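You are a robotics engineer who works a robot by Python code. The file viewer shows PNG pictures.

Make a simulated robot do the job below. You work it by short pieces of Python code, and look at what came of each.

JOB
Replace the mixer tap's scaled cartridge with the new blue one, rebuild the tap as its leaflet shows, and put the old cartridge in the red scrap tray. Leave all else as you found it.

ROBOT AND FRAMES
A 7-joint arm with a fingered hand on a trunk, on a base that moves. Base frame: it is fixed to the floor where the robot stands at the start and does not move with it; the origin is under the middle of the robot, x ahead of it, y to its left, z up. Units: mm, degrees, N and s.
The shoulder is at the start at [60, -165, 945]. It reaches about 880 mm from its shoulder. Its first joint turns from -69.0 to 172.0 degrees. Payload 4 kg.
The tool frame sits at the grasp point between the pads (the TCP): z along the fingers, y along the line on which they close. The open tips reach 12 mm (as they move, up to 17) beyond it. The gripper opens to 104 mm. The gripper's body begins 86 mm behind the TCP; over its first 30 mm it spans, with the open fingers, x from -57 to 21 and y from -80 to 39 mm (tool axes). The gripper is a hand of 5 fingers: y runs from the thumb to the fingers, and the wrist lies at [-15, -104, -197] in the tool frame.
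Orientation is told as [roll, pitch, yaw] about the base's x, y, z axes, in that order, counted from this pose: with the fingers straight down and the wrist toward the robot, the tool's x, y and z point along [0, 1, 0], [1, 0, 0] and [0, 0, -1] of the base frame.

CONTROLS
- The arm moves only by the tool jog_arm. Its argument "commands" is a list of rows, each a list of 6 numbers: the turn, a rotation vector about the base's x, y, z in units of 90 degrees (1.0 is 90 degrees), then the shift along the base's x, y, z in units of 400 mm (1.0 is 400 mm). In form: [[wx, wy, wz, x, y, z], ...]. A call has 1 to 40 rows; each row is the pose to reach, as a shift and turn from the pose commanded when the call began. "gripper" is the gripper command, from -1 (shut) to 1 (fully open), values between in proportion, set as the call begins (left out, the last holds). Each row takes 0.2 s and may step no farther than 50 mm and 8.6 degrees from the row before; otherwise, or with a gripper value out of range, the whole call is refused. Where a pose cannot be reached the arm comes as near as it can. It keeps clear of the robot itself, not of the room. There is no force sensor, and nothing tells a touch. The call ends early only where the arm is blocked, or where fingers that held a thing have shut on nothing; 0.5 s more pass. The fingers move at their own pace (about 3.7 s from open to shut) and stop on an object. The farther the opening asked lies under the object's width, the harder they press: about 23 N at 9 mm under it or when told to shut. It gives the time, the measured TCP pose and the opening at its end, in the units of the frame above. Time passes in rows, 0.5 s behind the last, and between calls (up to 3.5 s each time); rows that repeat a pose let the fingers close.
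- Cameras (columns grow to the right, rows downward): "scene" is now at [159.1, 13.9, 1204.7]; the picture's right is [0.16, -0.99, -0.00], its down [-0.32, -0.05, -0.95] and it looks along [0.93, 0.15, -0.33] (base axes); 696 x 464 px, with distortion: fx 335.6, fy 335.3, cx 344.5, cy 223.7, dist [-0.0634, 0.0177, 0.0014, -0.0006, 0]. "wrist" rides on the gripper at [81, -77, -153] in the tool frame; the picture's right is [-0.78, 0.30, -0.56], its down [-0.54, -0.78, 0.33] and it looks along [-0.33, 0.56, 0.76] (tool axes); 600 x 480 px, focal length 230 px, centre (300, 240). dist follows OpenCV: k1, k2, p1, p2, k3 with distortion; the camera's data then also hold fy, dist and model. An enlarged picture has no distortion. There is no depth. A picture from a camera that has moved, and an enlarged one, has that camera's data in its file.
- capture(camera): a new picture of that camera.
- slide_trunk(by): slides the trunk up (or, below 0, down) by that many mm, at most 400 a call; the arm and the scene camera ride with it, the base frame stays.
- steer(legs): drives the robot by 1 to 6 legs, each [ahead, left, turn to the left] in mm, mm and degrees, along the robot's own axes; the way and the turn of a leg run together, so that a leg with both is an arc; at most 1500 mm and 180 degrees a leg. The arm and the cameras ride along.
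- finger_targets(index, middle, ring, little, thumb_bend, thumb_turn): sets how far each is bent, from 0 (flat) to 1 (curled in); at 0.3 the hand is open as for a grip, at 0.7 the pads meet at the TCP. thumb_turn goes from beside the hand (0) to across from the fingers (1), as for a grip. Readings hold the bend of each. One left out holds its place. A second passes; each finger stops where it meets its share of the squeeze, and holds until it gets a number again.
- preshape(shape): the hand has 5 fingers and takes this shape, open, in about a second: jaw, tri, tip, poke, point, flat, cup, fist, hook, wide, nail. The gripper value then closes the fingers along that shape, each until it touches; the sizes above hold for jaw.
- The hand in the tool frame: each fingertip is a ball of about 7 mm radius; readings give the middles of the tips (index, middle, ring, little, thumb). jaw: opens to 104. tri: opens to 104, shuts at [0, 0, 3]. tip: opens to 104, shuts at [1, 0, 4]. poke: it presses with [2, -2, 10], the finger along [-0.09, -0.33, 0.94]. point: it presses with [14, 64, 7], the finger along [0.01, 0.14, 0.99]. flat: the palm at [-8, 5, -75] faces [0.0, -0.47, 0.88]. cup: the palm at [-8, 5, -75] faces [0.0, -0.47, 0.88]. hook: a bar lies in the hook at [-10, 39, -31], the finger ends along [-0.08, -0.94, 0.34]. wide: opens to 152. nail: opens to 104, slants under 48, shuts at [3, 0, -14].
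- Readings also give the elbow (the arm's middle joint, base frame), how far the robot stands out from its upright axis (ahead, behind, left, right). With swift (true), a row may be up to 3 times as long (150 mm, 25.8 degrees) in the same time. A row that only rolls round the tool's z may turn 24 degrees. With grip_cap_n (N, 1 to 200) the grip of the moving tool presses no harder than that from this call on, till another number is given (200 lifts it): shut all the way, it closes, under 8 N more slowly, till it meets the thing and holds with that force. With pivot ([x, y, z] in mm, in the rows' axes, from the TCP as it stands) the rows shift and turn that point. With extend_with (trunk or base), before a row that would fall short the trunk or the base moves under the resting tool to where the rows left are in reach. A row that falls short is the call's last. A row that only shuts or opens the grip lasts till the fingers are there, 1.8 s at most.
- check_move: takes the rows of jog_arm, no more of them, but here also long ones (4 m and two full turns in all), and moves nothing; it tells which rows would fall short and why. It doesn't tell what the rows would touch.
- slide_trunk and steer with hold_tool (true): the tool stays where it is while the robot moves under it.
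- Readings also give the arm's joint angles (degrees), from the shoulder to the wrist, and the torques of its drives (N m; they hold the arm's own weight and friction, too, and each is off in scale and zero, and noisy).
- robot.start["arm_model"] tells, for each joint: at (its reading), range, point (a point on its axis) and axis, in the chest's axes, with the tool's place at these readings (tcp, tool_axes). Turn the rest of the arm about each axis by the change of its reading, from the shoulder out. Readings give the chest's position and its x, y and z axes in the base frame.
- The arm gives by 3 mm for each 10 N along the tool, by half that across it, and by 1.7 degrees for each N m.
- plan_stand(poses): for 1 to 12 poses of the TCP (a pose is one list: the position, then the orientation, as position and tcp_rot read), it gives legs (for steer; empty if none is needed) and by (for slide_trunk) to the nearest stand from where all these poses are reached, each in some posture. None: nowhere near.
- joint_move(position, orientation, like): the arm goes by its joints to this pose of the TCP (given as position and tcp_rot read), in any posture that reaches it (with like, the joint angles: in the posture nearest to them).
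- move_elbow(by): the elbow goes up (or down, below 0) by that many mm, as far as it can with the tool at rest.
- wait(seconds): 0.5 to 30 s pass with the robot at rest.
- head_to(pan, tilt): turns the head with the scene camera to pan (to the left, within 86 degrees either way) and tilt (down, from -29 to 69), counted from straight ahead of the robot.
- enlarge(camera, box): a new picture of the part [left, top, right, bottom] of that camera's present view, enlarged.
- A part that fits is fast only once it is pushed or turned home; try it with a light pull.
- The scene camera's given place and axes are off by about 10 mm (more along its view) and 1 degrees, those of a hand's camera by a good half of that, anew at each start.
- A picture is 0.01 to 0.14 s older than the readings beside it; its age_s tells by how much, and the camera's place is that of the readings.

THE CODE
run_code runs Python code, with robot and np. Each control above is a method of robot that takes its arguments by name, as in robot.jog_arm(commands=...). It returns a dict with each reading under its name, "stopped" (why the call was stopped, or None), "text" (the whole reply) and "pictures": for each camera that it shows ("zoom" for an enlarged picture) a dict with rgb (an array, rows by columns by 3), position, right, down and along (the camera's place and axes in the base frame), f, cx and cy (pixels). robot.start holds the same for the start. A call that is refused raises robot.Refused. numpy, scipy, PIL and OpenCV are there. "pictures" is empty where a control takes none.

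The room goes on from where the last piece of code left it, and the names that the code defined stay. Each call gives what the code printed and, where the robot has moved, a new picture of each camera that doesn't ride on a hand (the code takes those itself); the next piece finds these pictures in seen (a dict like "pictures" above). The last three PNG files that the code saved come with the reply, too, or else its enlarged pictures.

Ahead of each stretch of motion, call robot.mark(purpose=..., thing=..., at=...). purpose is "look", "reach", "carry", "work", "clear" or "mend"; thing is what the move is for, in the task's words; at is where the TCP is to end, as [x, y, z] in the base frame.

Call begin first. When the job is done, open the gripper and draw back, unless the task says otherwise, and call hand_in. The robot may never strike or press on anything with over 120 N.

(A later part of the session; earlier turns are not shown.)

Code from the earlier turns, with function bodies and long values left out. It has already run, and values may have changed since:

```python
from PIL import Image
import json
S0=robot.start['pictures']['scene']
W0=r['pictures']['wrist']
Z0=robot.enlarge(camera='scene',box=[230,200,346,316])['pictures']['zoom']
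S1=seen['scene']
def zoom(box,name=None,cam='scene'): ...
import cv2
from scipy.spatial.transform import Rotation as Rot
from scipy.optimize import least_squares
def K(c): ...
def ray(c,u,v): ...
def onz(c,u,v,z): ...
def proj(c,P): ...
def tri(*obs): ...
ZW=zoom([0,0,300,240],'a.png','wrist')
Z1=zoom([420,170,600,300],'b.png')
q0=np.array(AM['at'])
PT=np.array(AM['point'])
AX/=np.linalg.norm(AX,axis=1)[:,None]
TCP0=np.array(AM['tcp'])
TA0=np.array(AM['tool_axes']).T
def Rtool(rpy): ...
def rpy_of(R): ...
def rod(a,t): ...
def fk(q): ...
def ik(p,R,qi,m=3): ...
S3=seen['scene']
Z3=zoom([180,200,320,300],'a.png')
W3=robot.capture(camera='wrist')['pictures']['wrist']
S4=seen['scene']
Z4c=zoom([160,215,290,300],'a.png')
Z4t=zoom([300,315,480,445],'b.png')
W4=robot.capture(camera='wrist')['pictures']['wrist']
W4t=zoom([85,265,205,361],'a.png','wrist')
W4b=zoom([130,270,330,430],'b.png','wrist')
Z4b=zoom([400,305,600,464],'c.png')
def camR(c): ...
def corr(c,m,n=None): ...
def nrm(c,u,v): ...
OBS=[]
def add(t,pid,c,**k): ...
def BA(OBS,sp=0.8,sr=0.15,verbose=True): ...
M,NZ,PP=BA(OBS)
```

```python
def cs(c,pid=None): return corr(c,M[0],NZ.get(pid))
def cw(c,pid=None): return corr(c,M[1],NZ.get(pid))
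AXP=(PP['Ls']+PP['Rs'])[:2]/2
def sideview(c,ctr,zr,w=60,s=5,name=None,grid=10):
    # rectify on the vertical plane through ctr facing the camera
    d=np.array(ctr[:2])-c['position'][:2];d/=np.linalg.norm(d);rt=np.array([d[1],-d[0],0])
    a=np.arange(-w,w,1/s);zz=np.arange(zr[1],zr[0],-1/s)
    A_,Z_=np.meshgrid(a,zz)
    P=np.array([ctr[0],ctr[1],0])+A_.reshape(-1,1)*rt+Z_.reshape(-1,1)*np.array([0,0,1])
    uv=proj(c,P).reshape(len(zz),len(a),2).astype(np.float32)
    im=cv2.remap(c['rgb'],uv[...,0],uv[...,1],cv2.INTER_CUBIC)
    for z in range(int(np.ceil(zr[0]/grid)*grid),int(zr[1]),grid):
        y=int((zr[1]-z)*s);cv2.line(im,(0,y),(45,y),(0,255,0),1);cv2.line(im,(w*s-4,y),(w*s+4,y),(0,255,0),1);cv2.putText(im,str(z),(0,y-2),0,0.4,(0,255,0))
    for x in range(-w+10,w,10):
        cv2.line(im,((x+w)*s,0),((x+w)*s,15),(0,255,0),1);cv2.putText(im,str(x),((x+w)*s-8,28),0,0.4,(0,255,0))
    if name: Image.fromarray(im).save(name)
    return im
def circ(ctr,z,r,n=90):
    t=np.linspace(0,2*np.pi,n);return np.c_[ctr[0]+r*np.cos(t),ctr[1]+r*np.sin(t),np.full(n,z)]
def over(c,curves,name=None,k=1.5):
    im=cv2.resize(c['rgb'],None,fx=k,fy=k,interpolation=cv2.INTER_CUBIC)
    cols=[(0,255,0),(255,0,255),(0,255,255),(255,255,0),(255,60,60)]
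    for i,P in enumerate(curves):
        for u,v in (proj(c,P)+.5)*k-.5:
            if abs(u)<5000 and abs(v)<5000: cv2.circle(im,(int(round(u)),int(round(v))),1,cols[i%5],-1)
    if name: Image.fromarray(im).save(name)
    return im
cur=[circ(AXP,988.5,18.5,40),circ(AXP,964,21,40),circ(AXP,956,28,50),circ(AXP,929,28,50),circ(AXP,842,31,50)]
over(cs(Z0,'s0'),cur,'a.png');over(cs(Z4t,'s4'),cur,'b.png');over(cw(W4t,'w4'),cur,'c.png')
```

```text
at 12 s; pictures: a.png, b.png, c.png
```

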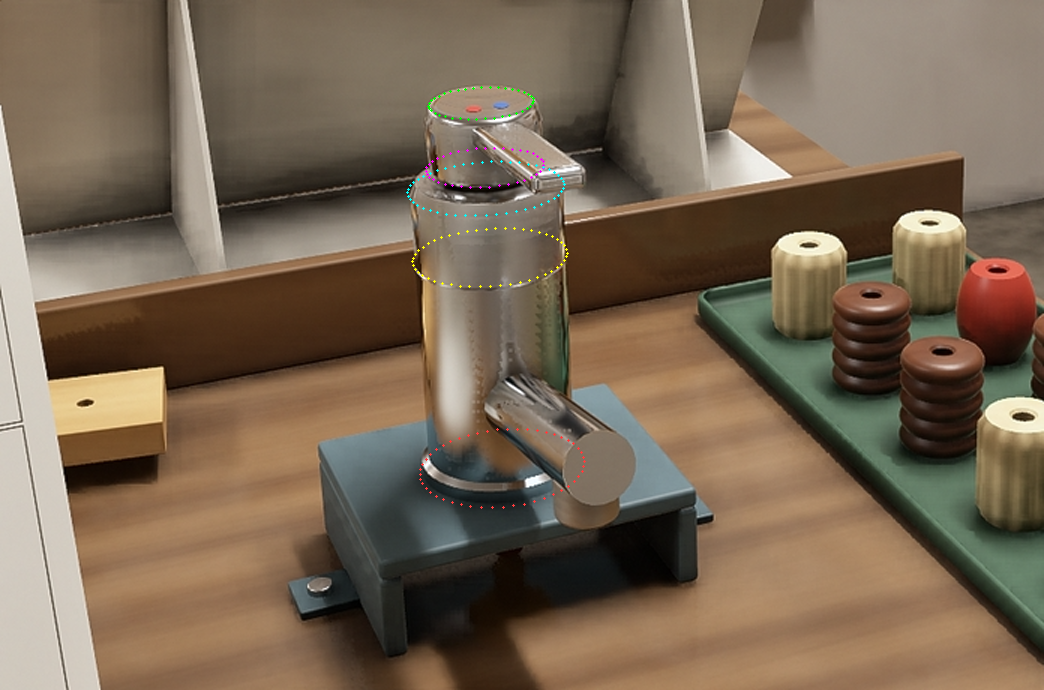

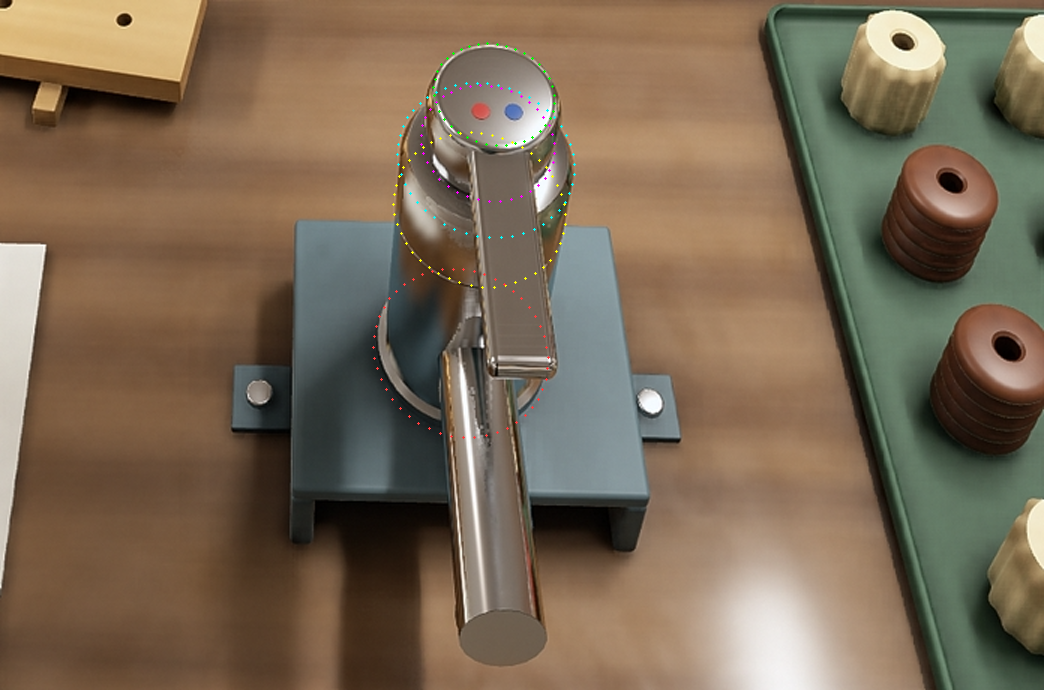

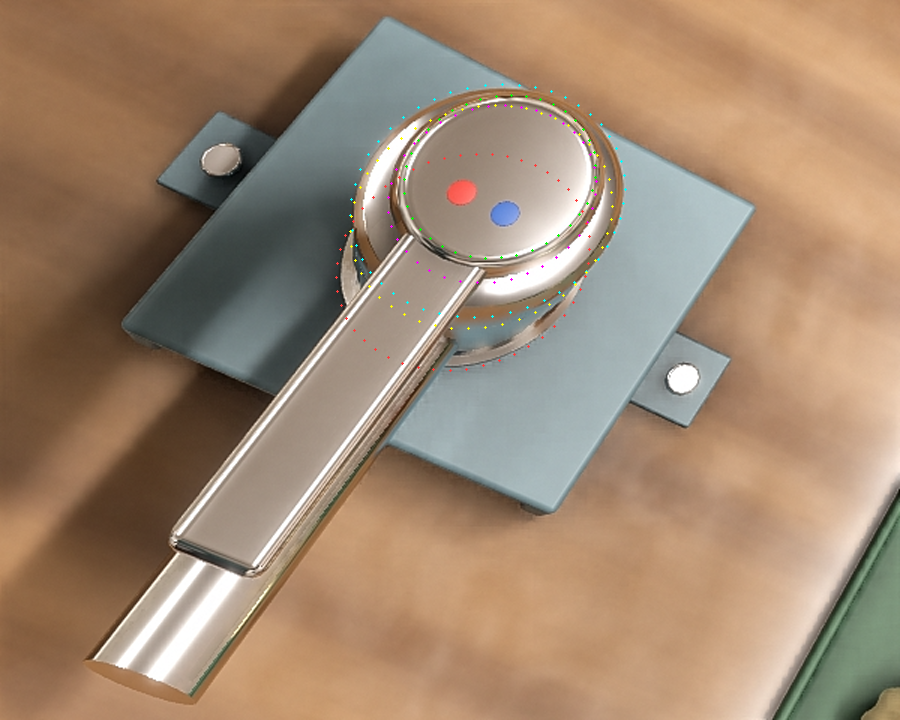

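```python
robot.mark(purpose='look',thing='mixer tap',at=[876.3,169.2,1305.4])
r=robot.head_to(pan=-6,tilt=55)
S5=robot.capture(camera='scene')['pictures']['scene']
HD=35.2
U=np.array([np.cos(np.radians(HD)),np.sin(np.radians(HD)),0]);V=np.array([-U[1],U[0],0]);O_=np.r_[AXP,0]
def T(u,v,z): return O_+u*U+v*V+np.array([0,0,z])
def iT(P):
    P=np.array(P)-O_;return np.array([P@U,P@V,P[...,2]]).T
def topview(c,z,ur,vr,s=2,name=None,grid=50):
    uu=np.arange(ur[1],ur[0],-1/s);vv=np.arange(vr[1],vr[0],-1/s)
    VV,UU=np.meshgrid(vv,uu)
    P=O_+UU.reshape(-1,1)*U+VV.reshape(-1,1)*V+np.array([0,0,z])
    uv=proj(c,P).reshape(len(uu),len(vv),2).astype(np.float32)
    im=cv2.remap(c['rgb'],uv[...,0],uv[...,1],cv2.INTER_CUBIC)
    for u in range(int(np.ceil(ur[0]/grid)*grid),int(ur[1]),grid):
        y=int((ur[1]-u)*s);cv2.putText(im,str(u),(0,y+4),0,0.4,(0,255,0))
        for v in range(int(np.ceil(vr[0]/grid)*grid),int(vr[1]),grid):
            x=int((vr[1]-v)*s);cv2.drawMarker(im,(x,y),(0,255,0),0,5);cv2.putText(im,str(v),(x-10,12),0,0.4,(0,255,0))
    if name: Image.fromarray(im).save(name)
    return im
topview(cs(S5),803,(-260,220),(-350,260),1.7,'a.png');
print('leaflet TR',iT(tri((cs(S0,'s0'),196,186.5),(cs(S1,'s1'),449,142),(cs(S3,'s3'),149,204),(cs(S4,'s4'),282,287))[0]))
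print('other TR',iT(tri((cs(S0),340,156),(cs(S1),611,131.5),(cs(S3),283,126),(cs(S4),508,200))[0]))
print('other TL',iT(tri((cs(S0),195,165),(cs(S1),442,124),(cs(S3),138,158),(cs(S4),311,196))[0]))
print('corner',iT(tri((cs(S0),451,303),(cw(W0),268,164),(cs(S3),386,267),(cw(W4),223,445))[0]))
print('FR bot',tri((cs(Z0,'s0'),464,386),(cw(ZW,'w0'),271,142),(cs(Z1,'s1'),461,410),(cs(Z4t,'s4'),423,367),(cs(Z3,'s3'),463,340)))
print('cart',iT(tri((cs(Z4c,'s4'),235,97),(cw(W4,'w4'),73.5,58))[0]))
print('redtray',iT(onz(cw(W4,'w4'),286,177,820)),iT(onz(cw(W4,'w4'),312,198,820)))
print('far corner L',iT(onz(cs(S4,'s4'),194,210,803)),'locker foot',iT(onz(cw(W4,'w4'),252,137,0)),iT(onz(cw(W4,'w4'),322,205,0)),'heater',iT(onz(cw(W4,'w4'),226,105,0)),iT(onz(cw(W4,'w4'),191,72,0)))
print('shelf legs',iT(onz(cs(S4),550,213,0)),iT(onz(cs(S4),638,313,0)),'bench leg',iT(onz(cs(S4),634,357,0)),iT(onz(cs(S3),415,233,0)),iT(onz(cs(S3),568,338,0)))
print('robot',iT(np.array([377.3,15,0])))
```

```text
leaflet TR [  16.85  157.5  1068.02]
other TR [ 282.42 -277.99 1066.72]
other TL [ 284.53  142.24 1065.88]
corner [-197.21 -318.01  803.98]
FR bot (array([810.12, 170.76, 803.15]), [0.2, 1.4, 0.7, 0.7, 0.7])
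cart [397.53 461.26 875.33]
redtray [ 603.29 -135.49  820.  ] [ 604.36 -271.67  820.  ]
far corner L [619.31 592.   803.  ] locker foot [1596.96  145.12    0.  ] [1493.41 -717.38    0.  ] heater [1696.1   460.49    0.  ] [1725.4   801.27    0.  ]
shelf legs [ 1895.59 -1552.14     0.  ] [  883.91 -1571.43     0.  ] bench leg [  607.99 -1356.19     0.  ] [  574.02 -1357.77     0.  ] [ -520.11 -1366.09     0.  ]
robot [-491.72   62.53    0.  ]
at 13 s; pictures: scene, a.png
```

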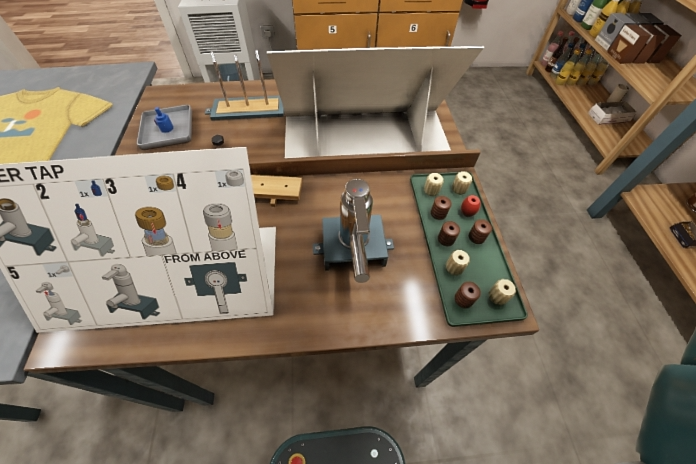

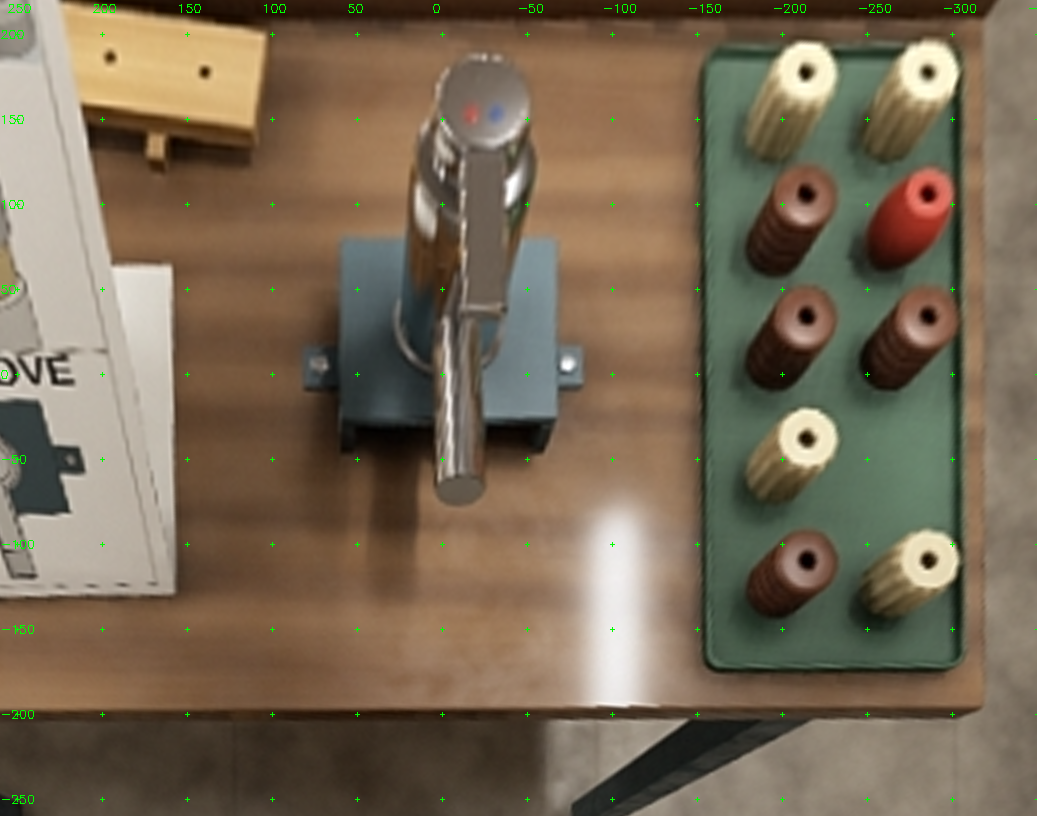

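```python
from scipy.spatial.transform import Slerp
CMD={'p':np.array(r['position'],float),'R':Rtool(r['tcp_rot'])}
LAST={'r':r}
def sync(r):
    CMD['p']=np.array(r['position'],float);CMD['R']=Rtool(r['tcp_rot']);LAST['r']=r
def Ry(yrel): return Rtool([0,0,HD+yrel])
def G(w): return float(np.clip(w/52-1,-1,1))
def row(p,R): return list(Rot.from_matrix(R@CMD['R'].T).as_rotvec(degrees=True)/90)+list((np.array(p)-CMD['p'])/400)
def path(wps,step=35,astep=8.0,blend=0):
    # wps: list of (p,R[,step]); returns poses, corners rounded a little
    out=[];p,R=CMD['p'],CMD['R']
    for w in wps:
        q,S=np.array(w[0],float),w[1];st=w[2] if len(w)>2 else step
        rv=Rot.from_matrix(S@R.T).as_rotvec()
        n=max(1,int(np.ceil(max(np.linalg.norm(q-p)/st,np.degrees(np.linalg.norm(rv))/astep)-1e-6)))
        for i in range(1,n+1): out.append((p+(q-p)*i/n,Rot.from_rotvec(rv*i/n).as_matrix()@R))
        p,R=q,S
    for _ in range(blend):
        P=[CMD['p']]+[o[0] for o in out]
        out=[((P[i]+2*P[i+1]+P[i+2])/4 if i<len(out)-1 else P[i+1],out[i][1]) for i in range(len(out))]
    return out
def rep(r):
    print('t',r['time_s'],'stop',r['stopped'],'uvz',iT(np.array(r['position'])),'rot',np.array(r['tcp_rot'])-[0,0,HD],'err',np.array(r['position'])-CMD['p'],'w',r['width'])
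    print('   q',r['joint angles'],'tq',r['joint torques'],'elbow',iT(np.array(r['elbow'])),'chestz',r['chest position'][2])
    print('   tips',r['fingertips'],r['bend'])
LOG=[]
def run(poses,quiet=False,**k):
    for i in range(0,len(poses),40):
        ch=poses[i:i+40]
        r=robot.jog_arm(commands=[row(*x) for x in ch],**k);LAST['r']=r;LOG.append(r['text'])
        if r['stopped']:
            print('STOPPED',r['text']);sync(r);return r
        CMD['p'],CMD['R']=np.array(ch[-1][0]),ch[-1][1]
    if not quiet: rep(r)
    return r
def chk(poses):
    r=robot.check_move(commands=[row(*x) for x in poses[:40]]);print(r['text'])
OFF=np.array([-2.0,0,0])
def at(P,y,off=None):
    R=Ry(y);return (np.array(P,float)-R@(OFF if off is None else np.array(off)),R)
ps=path([at(T(0,0,1090),-90),at(T(0,0,1035),-90)+(20,)],blend=1)
chk(ps)
robot.mark(purpose='reach',thing='tap lever',at=list(at(T(0,0,986),-90)[0]))
r=robot.preshape(shape='tri');rep(r)
r=run(ps,gripper=G(66))
print(r['pictures'].keys())
W6=robot.capture(camera='wrist')['pictures']['wrist'];Image.fromarray(W6['rgb']).save('a.png')
```

```text
every row is in reach
fingertips at the last pose, as now bent (base frame): [[853.0, 204.0, 1032.0], [840.0, 193.0, 1031.0], [826.0, 184.0, 1035.0], [812.0, 177.0, 1054.0], [781.0, 296.0, 1033.0]]
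t 13.6 stop None uvz [   5.67  -99.26 1305.8 ] rot [0.2 0.1 1.5] err [-0.1  0.   0. ] w 102.3
   q [105.0, 44.7, -50.7, 101.8, -101.7, 115.5, -131.1] tq [14.85, -2.55, 5.24, -0.37, -0.65, -0.49, -0.13] elbow [-180.06 -320.57 1272.9 ] chestz 1196.2
   tips [[8.1, 58.1, 2.9], [-9.2, 59.5, 4.3], [-25.4, -8.3, -51.0], [-36.4, -9.7, -55.3], [-0.8, -59.4, 2.0]] [0.31, 0.3, 0.92, 0.92, 0.3, 0.97]
t 17.7 stop None uvz [  -0.25   -2.69 1036.1 ] rot [ -0.4   0.  -90.2] err [-0.28 -3.5   1.1 ] w 65.8
   q [119.9, 16.1, -120.7, 99.0, -74.1, 102.2, -18.0] tq [17.7, 0.79, 5.88, -1.37, -0.26, 0.86, -0.02] elbow [-132.95 -169.99 1354.2 ] chestz 1194.8
   tips [[8.6, 40.6, 4.0], [-9.7, 40.0, 3.3], [-24.2, -6.8, -54.2], [-36.1, -7.9, -61.5], [-0.2, -40.7, 2.8]] [0.44, 0.45, 0.95, 0.96, 0.45, 0.99]
dict_keys([])
at 18 s; pictures: scene, a.png
```

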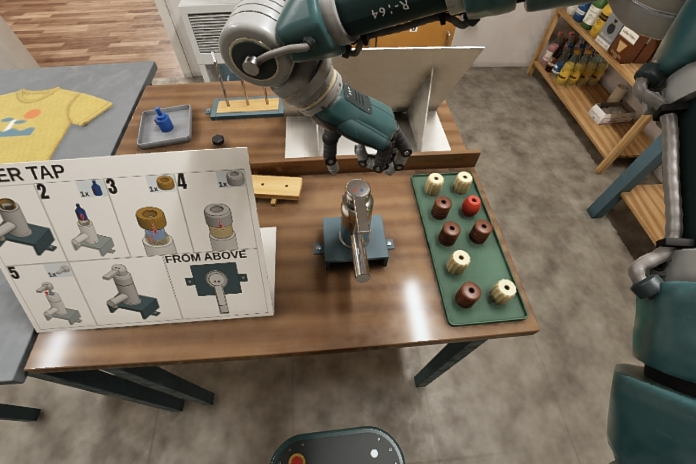

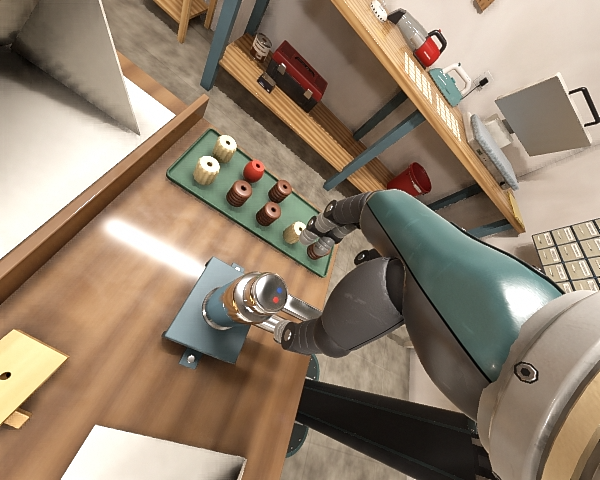

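```python
rr=robot.capture(camera='wrist');print({k:v for k,v in rr.items() if k!='pictures'})
print(W6['position'],rr['pictures']['wrist']['position'],W6['age_s'])
W6t=zoom([160,220,350,372],'a.png','wrist')
W6b=zoom([170,120,350,264],'b.png','wrist')
Z6=zoom([280,120,450,235],'c.png')
```

```text
{'stopped': None, 'text': 'taken', 'taken': ''}
[ 838.4  355.5 1187.7] [ 838.4  355.5 1187.7] 0.111
at 18 s; pictures: a.png, b.png, c.png
```

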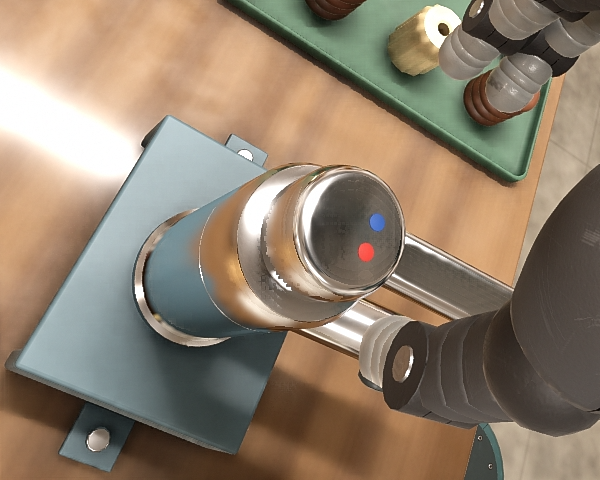

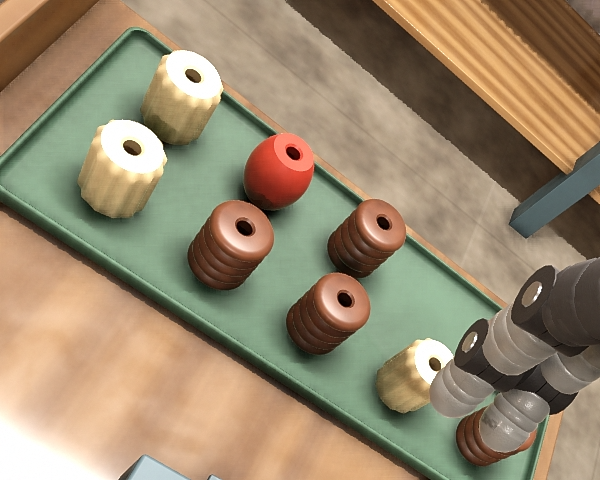

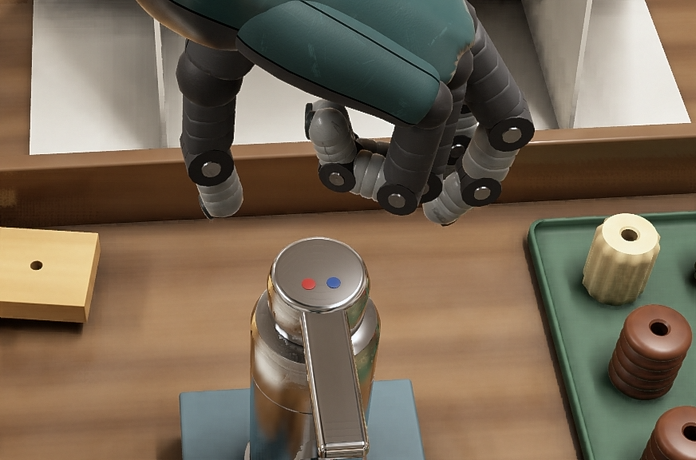

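```python
prs=[(robot.start['pictures']['wrist'],[492.5,-174.1,1055.1],[.1,.1,.1]),(W3,[492.1,-175.2,1304.6],[.1,.1,.1]),(W4,[876.3,169.2,1305.4],[0,0,36.6])]
tt=[];RR=[]
for c,p,o in prs:
    R=Rtool(o);tt.append(R.T@(c['position']-np.array(p)));RR.append(R.T@camR(c))
print(tt)
TC=np.mean(tt,0);RC=Rot.from_matrix(RR).mean().as_matrix()
def tcp_from(c):
    R=camR(c)@RC.T;return c['position']-R@TC,R
p,R=tcp_from(W6);print(iT(p),rpy_of(R)-[0,0,HD])
add('w','w6',W6t,red=(366,252),blue=(377,222),Ls=(98,439),BR=(168,116))
add('w','w6',W6b,A=(132,147),B=(193,76),C=(244,227),D=(293,152),E=(345,298),F=(384,221),G=(435,364))
add('s','s5',Z6,red=(308,284),blue=(333,283),A=(629,234),C=(659,328))
M,NZ,PP=BA(OBS)
print(iT((PP['Ls']+PP['Rs'])/2),iT((PP['red']+PP['blue'])/2))
tips=np.array(LAST['r']['fingertips'])
def ball(c,P,r=7):
    d=P-c['position'];d/=np.linalg.norm(d);a=np.cross(d,[0.3,0.2,1]);a/=np.linalg.norm(a);b=np.cross(d,a);t=np.linspace(0,2*np.pi,24)[:,None]
    return P+r*(np.cos(t)*a+np.sin(t)*b)
AXP2=(PP['Ls']+PP['Rs'])[:2]/2
for c,n in ((cw(W6t,'w6'),'a.png'),(cs(Z6,'s5'),'b.png')):
    zt=PP['red'][2]-.6
    over(c,[np.vstack([ball(c,p+R@t) for t in tips]),circ(AXP2,zt,18.5,40),circ(AXP2,zt-60,27.3,50)],n)
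```

```text
[array([  80.5 ,  -77.33, -152.83]), array([  79.5 ,  -76.83, -154.03]), array([  80.51,  -79.22, -154.9 ])]
[  -0.04   -2.57 1034.29] [ -0.39   0.03 -90.12]
rms px 0.4933262973868282 worst [('w0', 'A', array([1.74, 0.77])), ('s4', 'E', array([-1.69,  0.72])), ('w0', 'F', array([-0.72, -1.28]))]
mount [[-0.25  0.67 -0.43  0.15 -6.58  9.18]
 [-0.28  0.2  -0.24 -2.83  1.37  0.57]] [0.14 0.14 0.14 1.6  2.87 2.12 0.13 0.15 0.14 1.91 1.44 2.61]
s0 [-0.02  0.02  0.01 -0.06  0.1  -0.  ]
s1 [ 0.04 -0.01  0.02  0.26 -0.1  -0.07]
s3 [-0.03  0.03 -0.04  0.14  0.1   0.03]
s4 [ 0.02 -0.04  0.02 -0.1  -0.3   0.2 ]
s5 [-0.01  0.01 -0.02 -0.25  0.12 -0.12]
w0 [-0.02 -0.01 -0.16 -0.1   0.25  0.02]
w4 [ 0.01  0.03  0.05 -0.14  0.09  0.18]
w6 [-0.02  0.    0.07  0.13 -0.28 -0.2 ]
A [1034.25  168.32  849.26] [1.6  1.33 3.4 ]
B [1072.02  114.68  849.07] [1.75 1.37 3.45]
BL [820.28 325.64 840.34] [1.33 1.3  3.25]
BR [889.32 229.06 839.55] [1.3  1.25 3.28]
C [981.   130.18 848.55] [1.47 1.27 3.35]
D [1019.35   76.    848.62] [1.62 1.33 3.4 ]
E [927.53  91.83 848.4 ] [1.41 1.25 3.31]
F [965.37  37.79 848.59] [1.56 1.35 3.45]
G [873.13  53.7  848.6 ] [1.36 1.22 3.28]
H [818.69  15.75 850.05] [1.38 1.23 3.42]
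I [856.98 -38.85 848.68] [1.53 1.32 3.57]
Ls [773.17 307.92 807.29] [1.28 1.28 3.22]
Rs [856.44 190.1  807.81] [1.37 1.3  3.41]
blue [812.1  240.61 986.91] [1.05 1.05 3.17]
red [806.27 248.8  987.07] [1.05 1.05 3.17]
sp [720.59 181.93 896.5 ] [1.22 1.12 3.1 ]
[  0.68   1.56 807.55] [ -6.4    1.28 986.99]
at 18 s; pictures: a.png, b.png
```

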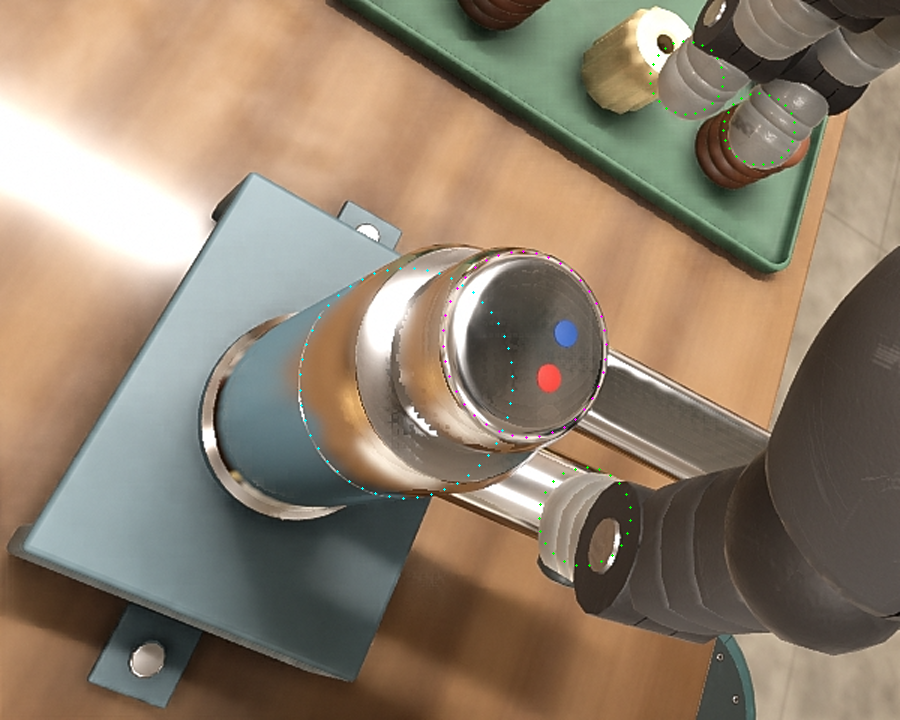

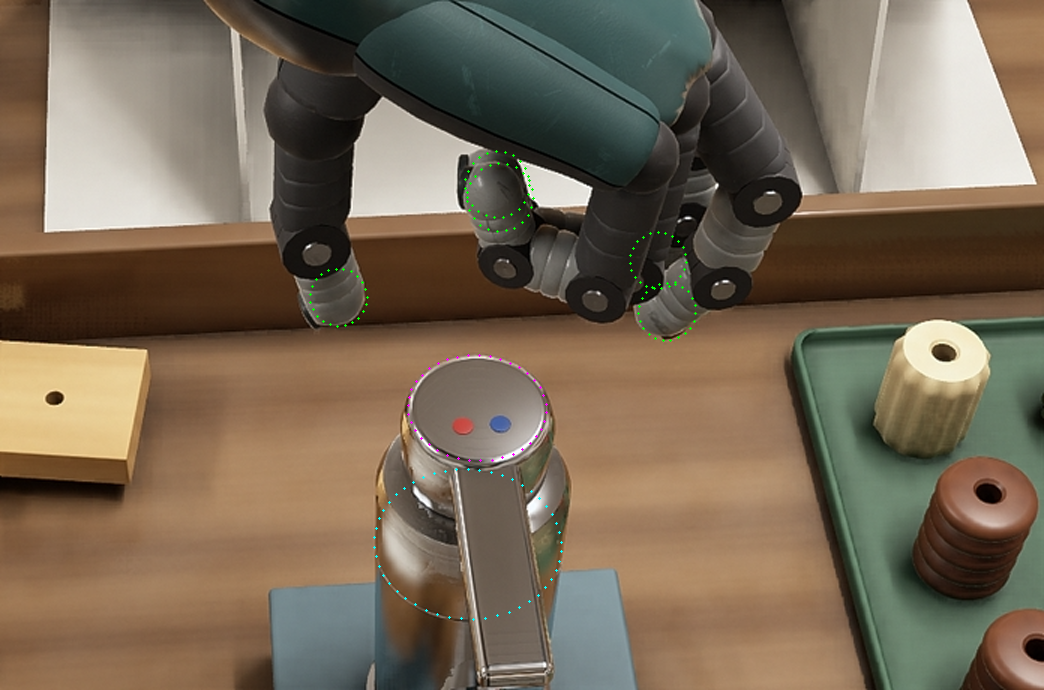

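```python
CMD['p']=T(0.3,-2.1,1035.2)
AXP=AXP2.copy();O_=np.r_[AXP,0];OFF=np.array([-0.5,0,0]);ZT=801
robot.mark(purpose='reach',thing='tap lever',at=list(at(T(0,0,978.5),-90)[0]))
r=run(path([at(T(0,0,978.5),-90)],step=20),gripper=G(60))
def hold(n=1): return [(CMD['p'].copy(),CMD['R'].copy())]*n
r=run(hold(1),gripper=-1)
print(r['text'])
def wz(name='a.png',box=[225,195,375,315]): return zoom(box,name,'wrist')
W7=zoom([210,210,400,362],'a.png','wrist');Z7=zoom([280,130,450,245],'b.png')
p,R=tcp_from(W7);print(iT(p),rpy_of(R)-[0,0,HD])
```

```text
t 18.7 stop None uvz [ -0.15   2.05 979.4 ] rot [ -0.4  -0.1 -90.2] err [-1.72  1.3   0.9 ] w 59.9
   q [113.9, 14.1, -122.9, 98.6, -77.9, 98.1, -14.6] tq [18.52, 0.82, 5.73, -0.8, -0.31, 0.77, -0.03] elbow [-114.45 -160.85 1321.6 ] chestz 1194.8
   tips [[8.5, 37.9, 4.5], [-9.2, 37.2, 3.7], [-24.2, -6.8, -54.2], [-35.4, -7.9, -61.1], [-0.5, -38.5, 2.8]] [0.46, 0.47, 0.95, 0.96, 0.47, 1.0]
t 20.8 stop None uvz [ -0.38   1.73 979.6 ] rot [ -0.4  -0.1 -90.2] err [-1.72  0.9   1.1 ] w 32.6
   q [113.9, 14.2, -122.9, 98.6, -77.9, 98.1, -14.6] tq [18.06, -0.25, 6.03, -1.23, -0.46, 0.62, -0.07] elbow [-114.45 -160.85 1321.6 ] chestz 1194.8
   tips [[10.3, 25.8, 3.5], [-8.8, 24.1, 4.2], [-24.9, -7.0, -61.1], [-36.3, -6.5, -67.2], [0.1, -22.6, 2.6]] [0.56, 0.56, 0.99, 1.0, 0.58, 1.0]
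time_s: 20.8
position: [813.5, 250.2, 979.6]
tcp_rot: [-0.4, -0.1, -55.0]
width: 32.6
shape: tri
bend: [0.56, 0.56, 0.99, 1.0, 0.58, 1.0]
fingertips: [[10.3, 25.8, 3.5], [-8.8, 24.1, 4.2], [-24.9, -7.0, -61.1], [-36.3, -6.5, -67.2], [0.1, -22.6, 2.6]]
joint angles: [113.9, 14.2, -122.9, 98.6, -77.9, 98.1, -14.6]
joint torques: [18.06, -0.25, 6.03, -1.23, -0.46, 0.62, -0.07]
elbow: [814.0, 51.6, 1321.6]
joints allow a turn about the tool's z of: [200.0, -130.0]
trunk travel left (down, up): [-691.0, 219.0]
robot x, y, heading: [377.6, 15.1, 36.6]
stands out: [525.0, 240.0, 240.0, 304.0]
chest position: [382.3, 16.2, 1194.8]
chest axes: [[0.802, 0.5973, -0.0028], [-0.5973, 0.802, 0.0016], [0.0032, 0.0004, 1.0]]
head pan, tilt: [-6.0, 54.9]
[  0.17   1.06 977.75] [ -0.37  -0.03 -90.02]
at 21 s; pictures: scene, a.png, b.png
```

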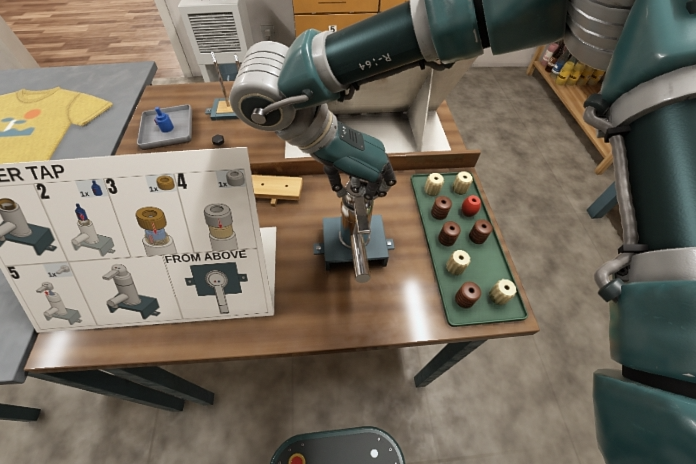

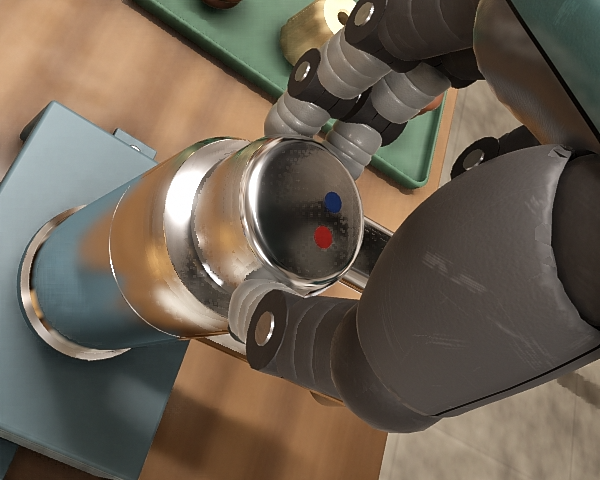

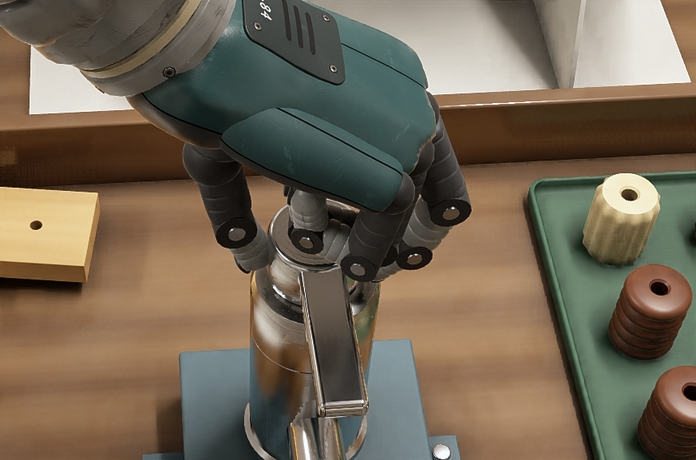

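```python
REC={}
REC['lever_grip']=dict(cmd=(CMD['p'].copy(),CMD['R'].copy()),r=r,W=W7)
robot.mark(purpose='work',thing='tap lever',at=list(at(T(0,0,1020),-90)[0]))
r=run(path([at(T(0,0,996),-90)+(5,),at(T(0,0,1020),-90)+(12,)]))
W8=zoom([210,210,400,362],'a.png','wrist');Z8=zoom([280,130,450,245],'b.png')
p,R=tcp_from(W8);print(iT(p),rpy_of(R)-[0,0,HD])
```

```text
t 22.8 stop None uvz [  -0.07    1.13 1018.7 ] rot [ -0.4   0.  -90.2] err [-1.12  0.6  -1.3 ] w 30.4
   q [118.2, 15.0, -121.5, 98.5, -74.9, 100.6, -17.1] tq [18.36, 0.47, 5.88, -1.29, -0.33, 0.93, -0.04] elbow [-126.08 -165.01 1343.4 ] chestz 1195.2
   tips [[9.5, 25.0, 4.1], [-10.9, 23.7, 3.9], [-25.6, -3.8, -65.2], [-36.6, -6.4, -71.9], [0.1, -22.6, 2.6]] [0.56, 0.57, 1.0, 1.0, 0.58, 1.0]
[   0.69   -0.52 1018.3 ] [ -0.37   0.   -90.08]
at 23 s; pictures: scene, a.png, b.png
```

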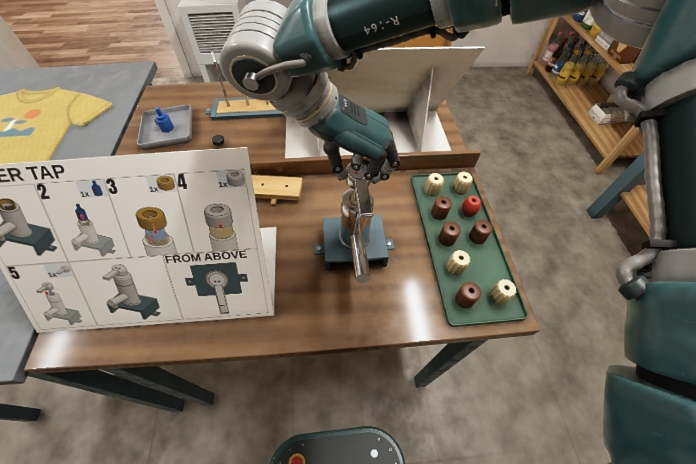

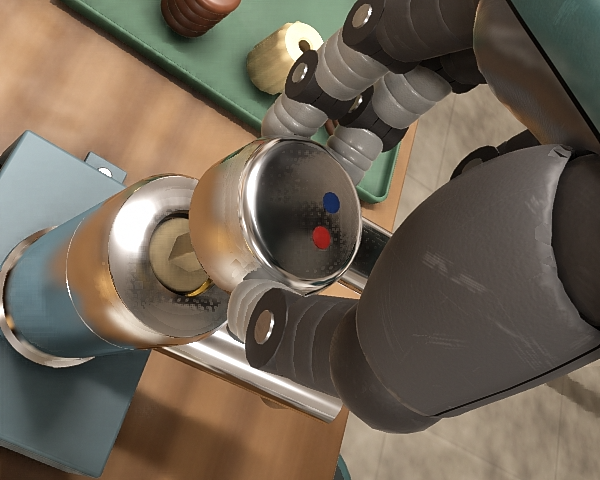

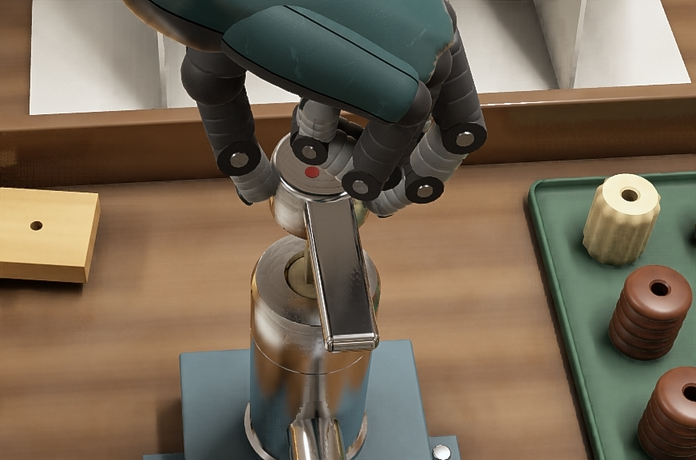

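```python
def toolcam(c):
    d=dict(c);d.update(position=TC,right=RC[:,0],down=RC[:,1],along=RC[:,2]);return corr(d,M[1])
tc=toolcam(W8)
red=onz(tc,321,237,-8.5);blue=onz(tc,331,202,-8.5);print(red,blue,np.linalg.norm(red-blue))
ctr=(red+blue)/2+[7.1,0,0]
over(tc,[circ(ctr,-8,18,40),circ(ctr,16,20,40)],'a.png')
LEV=(-125,105,-20)
ps=path([at(T(-50,35,1025),-65),at(T(-120,100,930),-25),at(T(*LEV[:2],845),LEV[2]),at(T(*LEV[:2],825),LEV[2])+(10,)],blend=1)
chk(ps)
```

```text
[-5.51 -4.72 -8.5 ] [-5.35  5.24 -8.5 ] 9.963191565754574
every row is in reach
fingertips at the last pose, as now bent (base frame): [[672.0, 282.0, 821.0], [676.0, 262.0, 821.0], [653.0, 240.0, 890.0], [654.0, 228.0, 896.0], [628.0, 259.0, 821.0]]
at 23 s; pictures: scene, a.png
```

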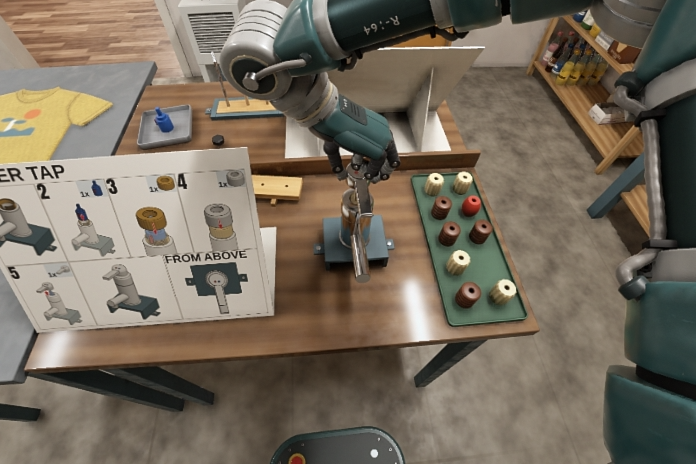

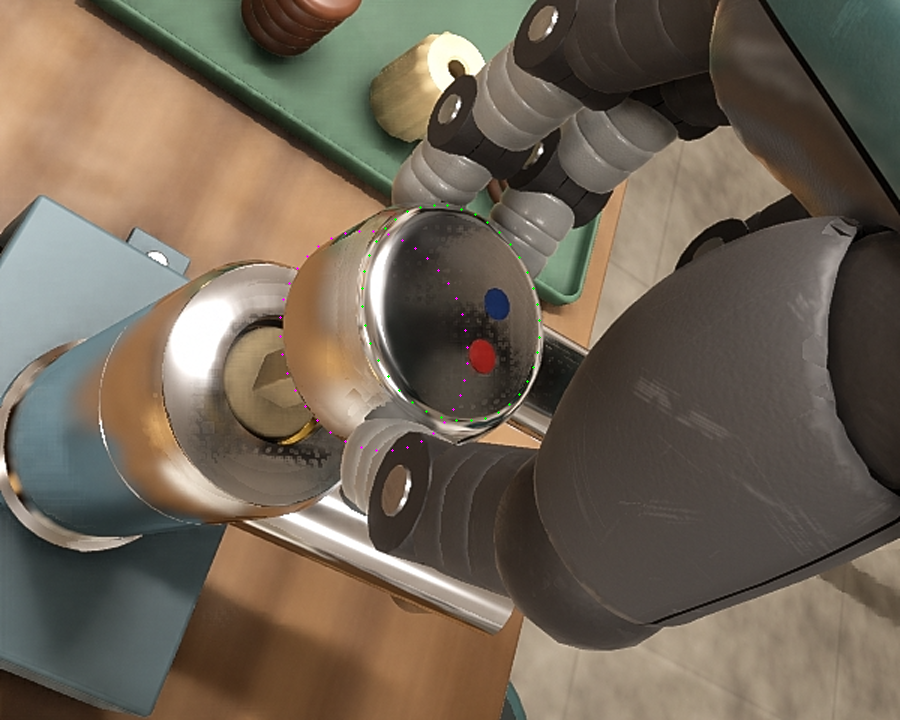

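```python
ps=path([at(T(-50,35,1025),-65),at(T(-120,100,930),-25),at(T(*LEV[:2],840),LEV[2]),at(T(*LEV[:2],815.5),LEV[2])+(7,)],blend=1)
robot.mark(purpose='carry',thing='tap lever',at=list(ps[-1][0]))
r=run(ps)
def look(wb=[210,210,400,362],sb=None,P=None,h=58):
    W=zoom(wb,'a.png','wrist');p,R=tcp_from(W);print('cam tcp',iT(p),rpy_of(R)-[0,0,HD])
    if sb is None:
        s=robot.capture(camera='scene')['pictures']['scene'];u,v=proj(cs(s),p+[0,0,-10] if P is None else P)[0]
        u=np.clip(u,1.5*h,696-1.5*h);v=np.clip(v,h,464-h);sb=[u-1.5*h,v-h,u+1.5*h,v+h]
    Z=zoom(sb,'b.png');return W,Z
W9,Z9=look()
```

```text
t 26.5 stop None uvz [-124.69  109.85  818.1 ] rot [ -0.3   0.  -20.1] err [-2.41  3.66  2.6 ] w 30.9
   q [86.6, 6.0, -123.8, 121.7, -133.5, 94.7, -32.3] tq [12.71, -1.26, 4.52, 2.51, -0.45, 0.16, 0.01] elbow [ -87.55 -111.78 1164.8 ] chestz 1196.6
   tips [[9.5, 25.0, 4.1], [-8.7, 24.5, 3.8], [-25.6, -3.8, -65.2], [-36.6, -6.4, -71.9], [0.1, -22.6, 2.6]] [0.56, 0.58, 1.0, 1.0, 0.58, 1.0]
cam tcp [-122.09  110.05  817.03] [ -0.26  -0.06 -20.03]
at 26 s; pictures: scene, a.png, b.png
```

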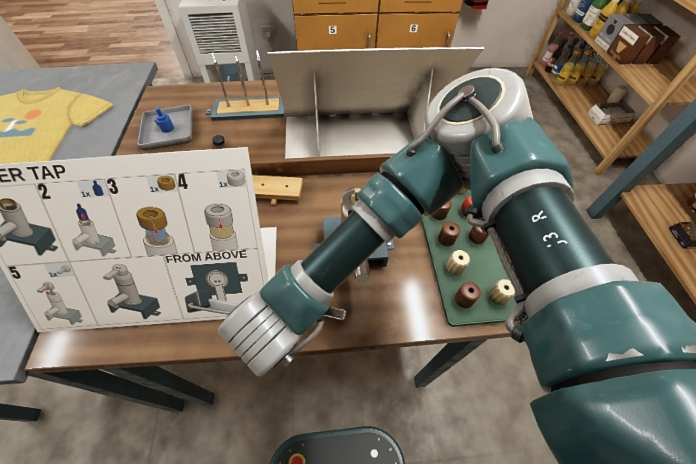

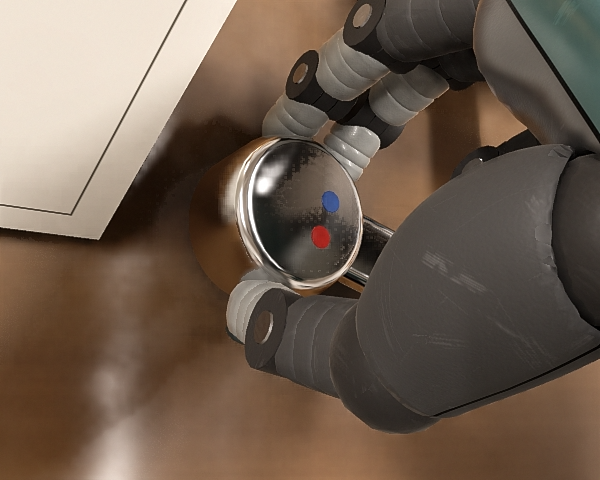

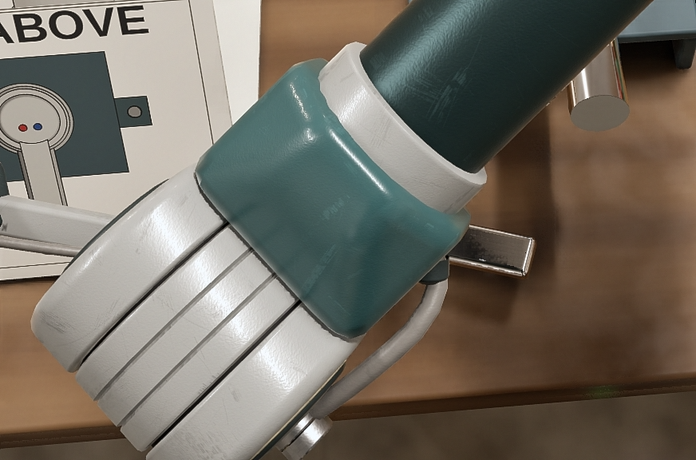

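```python
import re
def parse(t):
    g=lambda k: json.loads(re.search('^'+re.escape(k)+r': (.*)$',t,re.M).group(1))
    return np.array(g('joint angles')),np.array(g('joint torques'))
def frames(q):
    R=np.eye(3);t=np.zeros(3);F=[]
    for i in range(7):
        p=R@PT[i]+t;a=R@AX[i]
        Ri=rod(AX[i],np.radians(q[i]-q0[i]));t=t+R@(PT[i]-Ri@PT[i]);R=R@Ri
        F.append((p,a,R.copy(),t.copy()))
    return F
def tq_force(F,link,P0,f):
    P=F[link][2]@P0+F[link][3]
    return np.array([F[i][1]@np.cross((P-F[i][0])/1000,f) if i<=link else 0 for i in range(7)])
MP=[(2,PT[3]),(4,PT[5]),(6,TCP0+TA0@[0,-50,-120]),(6,TCP0+TA0@[81,-77,-153])]
def greg(q):
    F=frames(q);return np.stack([tq_force(F,l,P,np.array([0,0,9.81])) for l,P in MP],1)
FREE=[(q0,np.array([14.7,-2.45,5.3,-0.3,-0.65,-0.46,-0.1])),parse(LOG[0]),parse(LOG[1]),parse(LOG[3])]
SG=np.array([.5,.5,.4,.35,.1,.1,.08])
def gfit():
    global GM
    A=np.vstack([np.c_[greg(q),np.eye(7)]/SG[:,None] for q,t in FREE]+[np.c_[np.zeros((7,4)),np.diag(1/SG)]]);b=np.r_[np.concatenate([t/SG for q,t in FREE]),np.zeros(7)]
    GM=np.linalg.lstsq(A,b,rcond=None)[0]
def force(r):
    q,t=(np.array(r['joint angles']),np.array(r['joint torques'])) if isinstance(r,dict) else r
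    res=t-np.c_[greg(q),np.eye(7)]@GM;F=frames(q)
    J=np.stack([-tq_force(F,6,TCP0,d) for d in (U,V,np.array([0,0,1.]))]+[-np.array([f[1][2] for f in F])],1)
    w=np.linalg.lstsq(np.vstack([J/SG[:,None],np.diag([1/20,1/20,1/30,1/1.])]),np.r_[res/SG,np.zeros(4)],rcond=None)[0]
    return w,res
gfit();print(GM)
for x in FREE: print(force(x))
print(force(r))
def fkT(r):
    p,R,_=fk(np.array(r['joint angles']));C=np.array(r['chest axes']).T;return iT(np.array(r['chest position'])+C@p)
print(fkT(REC['lever_grip']['r']),fkT(r))
```

```text
[ 3.48  0.61  1.68 -0.3  -0.16  0.16  0.39  0.92 -0.08  0.04 -0.02]
(array([-0.39,  0.22,  0.88, -0.06]), array([-0.46, -0.49, -0.24,  0.21,  0.  ,  0.01, -0.06]))
(array([ 0.16, -0.13, -0.11,  0.02]), array([-0.11,  0.42,  0.25,  0.23,  0.03,  0.02,  0.02]))
(array([-0.28, -0.  ,  0.15, -0.01]), array([ 0.11,  0.27,  0.1 ,  0.3 , -0.06, -0.08,  0.01]))
(array([ 0.1 , -0.06, -0.87, -0.03]), array([ 0.31, -0.04,  0.27,  0.19, -0.05,  0.09,  0.  ]))
(array([-0.91, -1.3 ,  5.78,  0.01]), array([-3.41, -1.27, -1.04,  0.07,  0.03, -0.6 ,  0.05]))
[ -2.33   3.38 979.8 ] [-125.62  111.24  818.73]
at 26 s; pictures: none, as the robot has not moved
```

```python
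REC['lever_set']=dict(cmd=(CMD['p'].copy(),CMD['R'].copy()),r=r,W=W9)
robot.mark(purpose='clear',thing='tap lever',at=list(at(T(*LEV[:2],860),LEV[2])[0]))
r=run(hold(1),gripper=G(62),quiet=True)
W10=zoom([210,210,400,362],'c.png','wrist')
r=run(path([at(T(*LEV[:2],860),LEV[2])+(22,)]),quiet=True);FREE.append(parse(r['text']))
W11=zoom([160,220,350,372],'c.png','wrist')
ps=path([at(T(-120,100,930),-25),at(T(-55,40,1025),-50),at(T(0,0,1015),-70)],blend=1)
robot.mark(purpose='reach',thing='chrome cap',at=list(at(T(0,0,946),-70)[0]))
r=run(ps,gripper=G(78));FREE.append(parse(r['text']))
W12,Z12=look([180,215,370,367],P=T(0,0,970))
```

```text
t 31.8 stop None uvz [   1.66    0.28 1016.  ] rot [  0.1   0.  -69.9] err [0.91 0.78 1.  ] w 78.9
   q [116.7, 19.7, -117.6, 107.3, -88.2, 99.1, -28.8] tq [16.32, -0.67, 5.5, -1.38, -0.41, 0.75, -0.09] elbow [-126.07 -192.06 1333.4 ] chestz 1195.6
   tips [[8.8, 45.9, 3.5], [-9.1, 45.7, 3.3], [-25.3, -7.5, -56.0], [-36.6, -7.4, -61.8], [0.2, -46.8, 3.3]] [0.4, 0.4, 0.95, 0.96, 0.4, 0.99]
cam tcp [   0.31   -0.23 1015.76] [  0.07   0.09 -69.92]
at 32 s; pictures: scene, c.png, a.png, b.png
```

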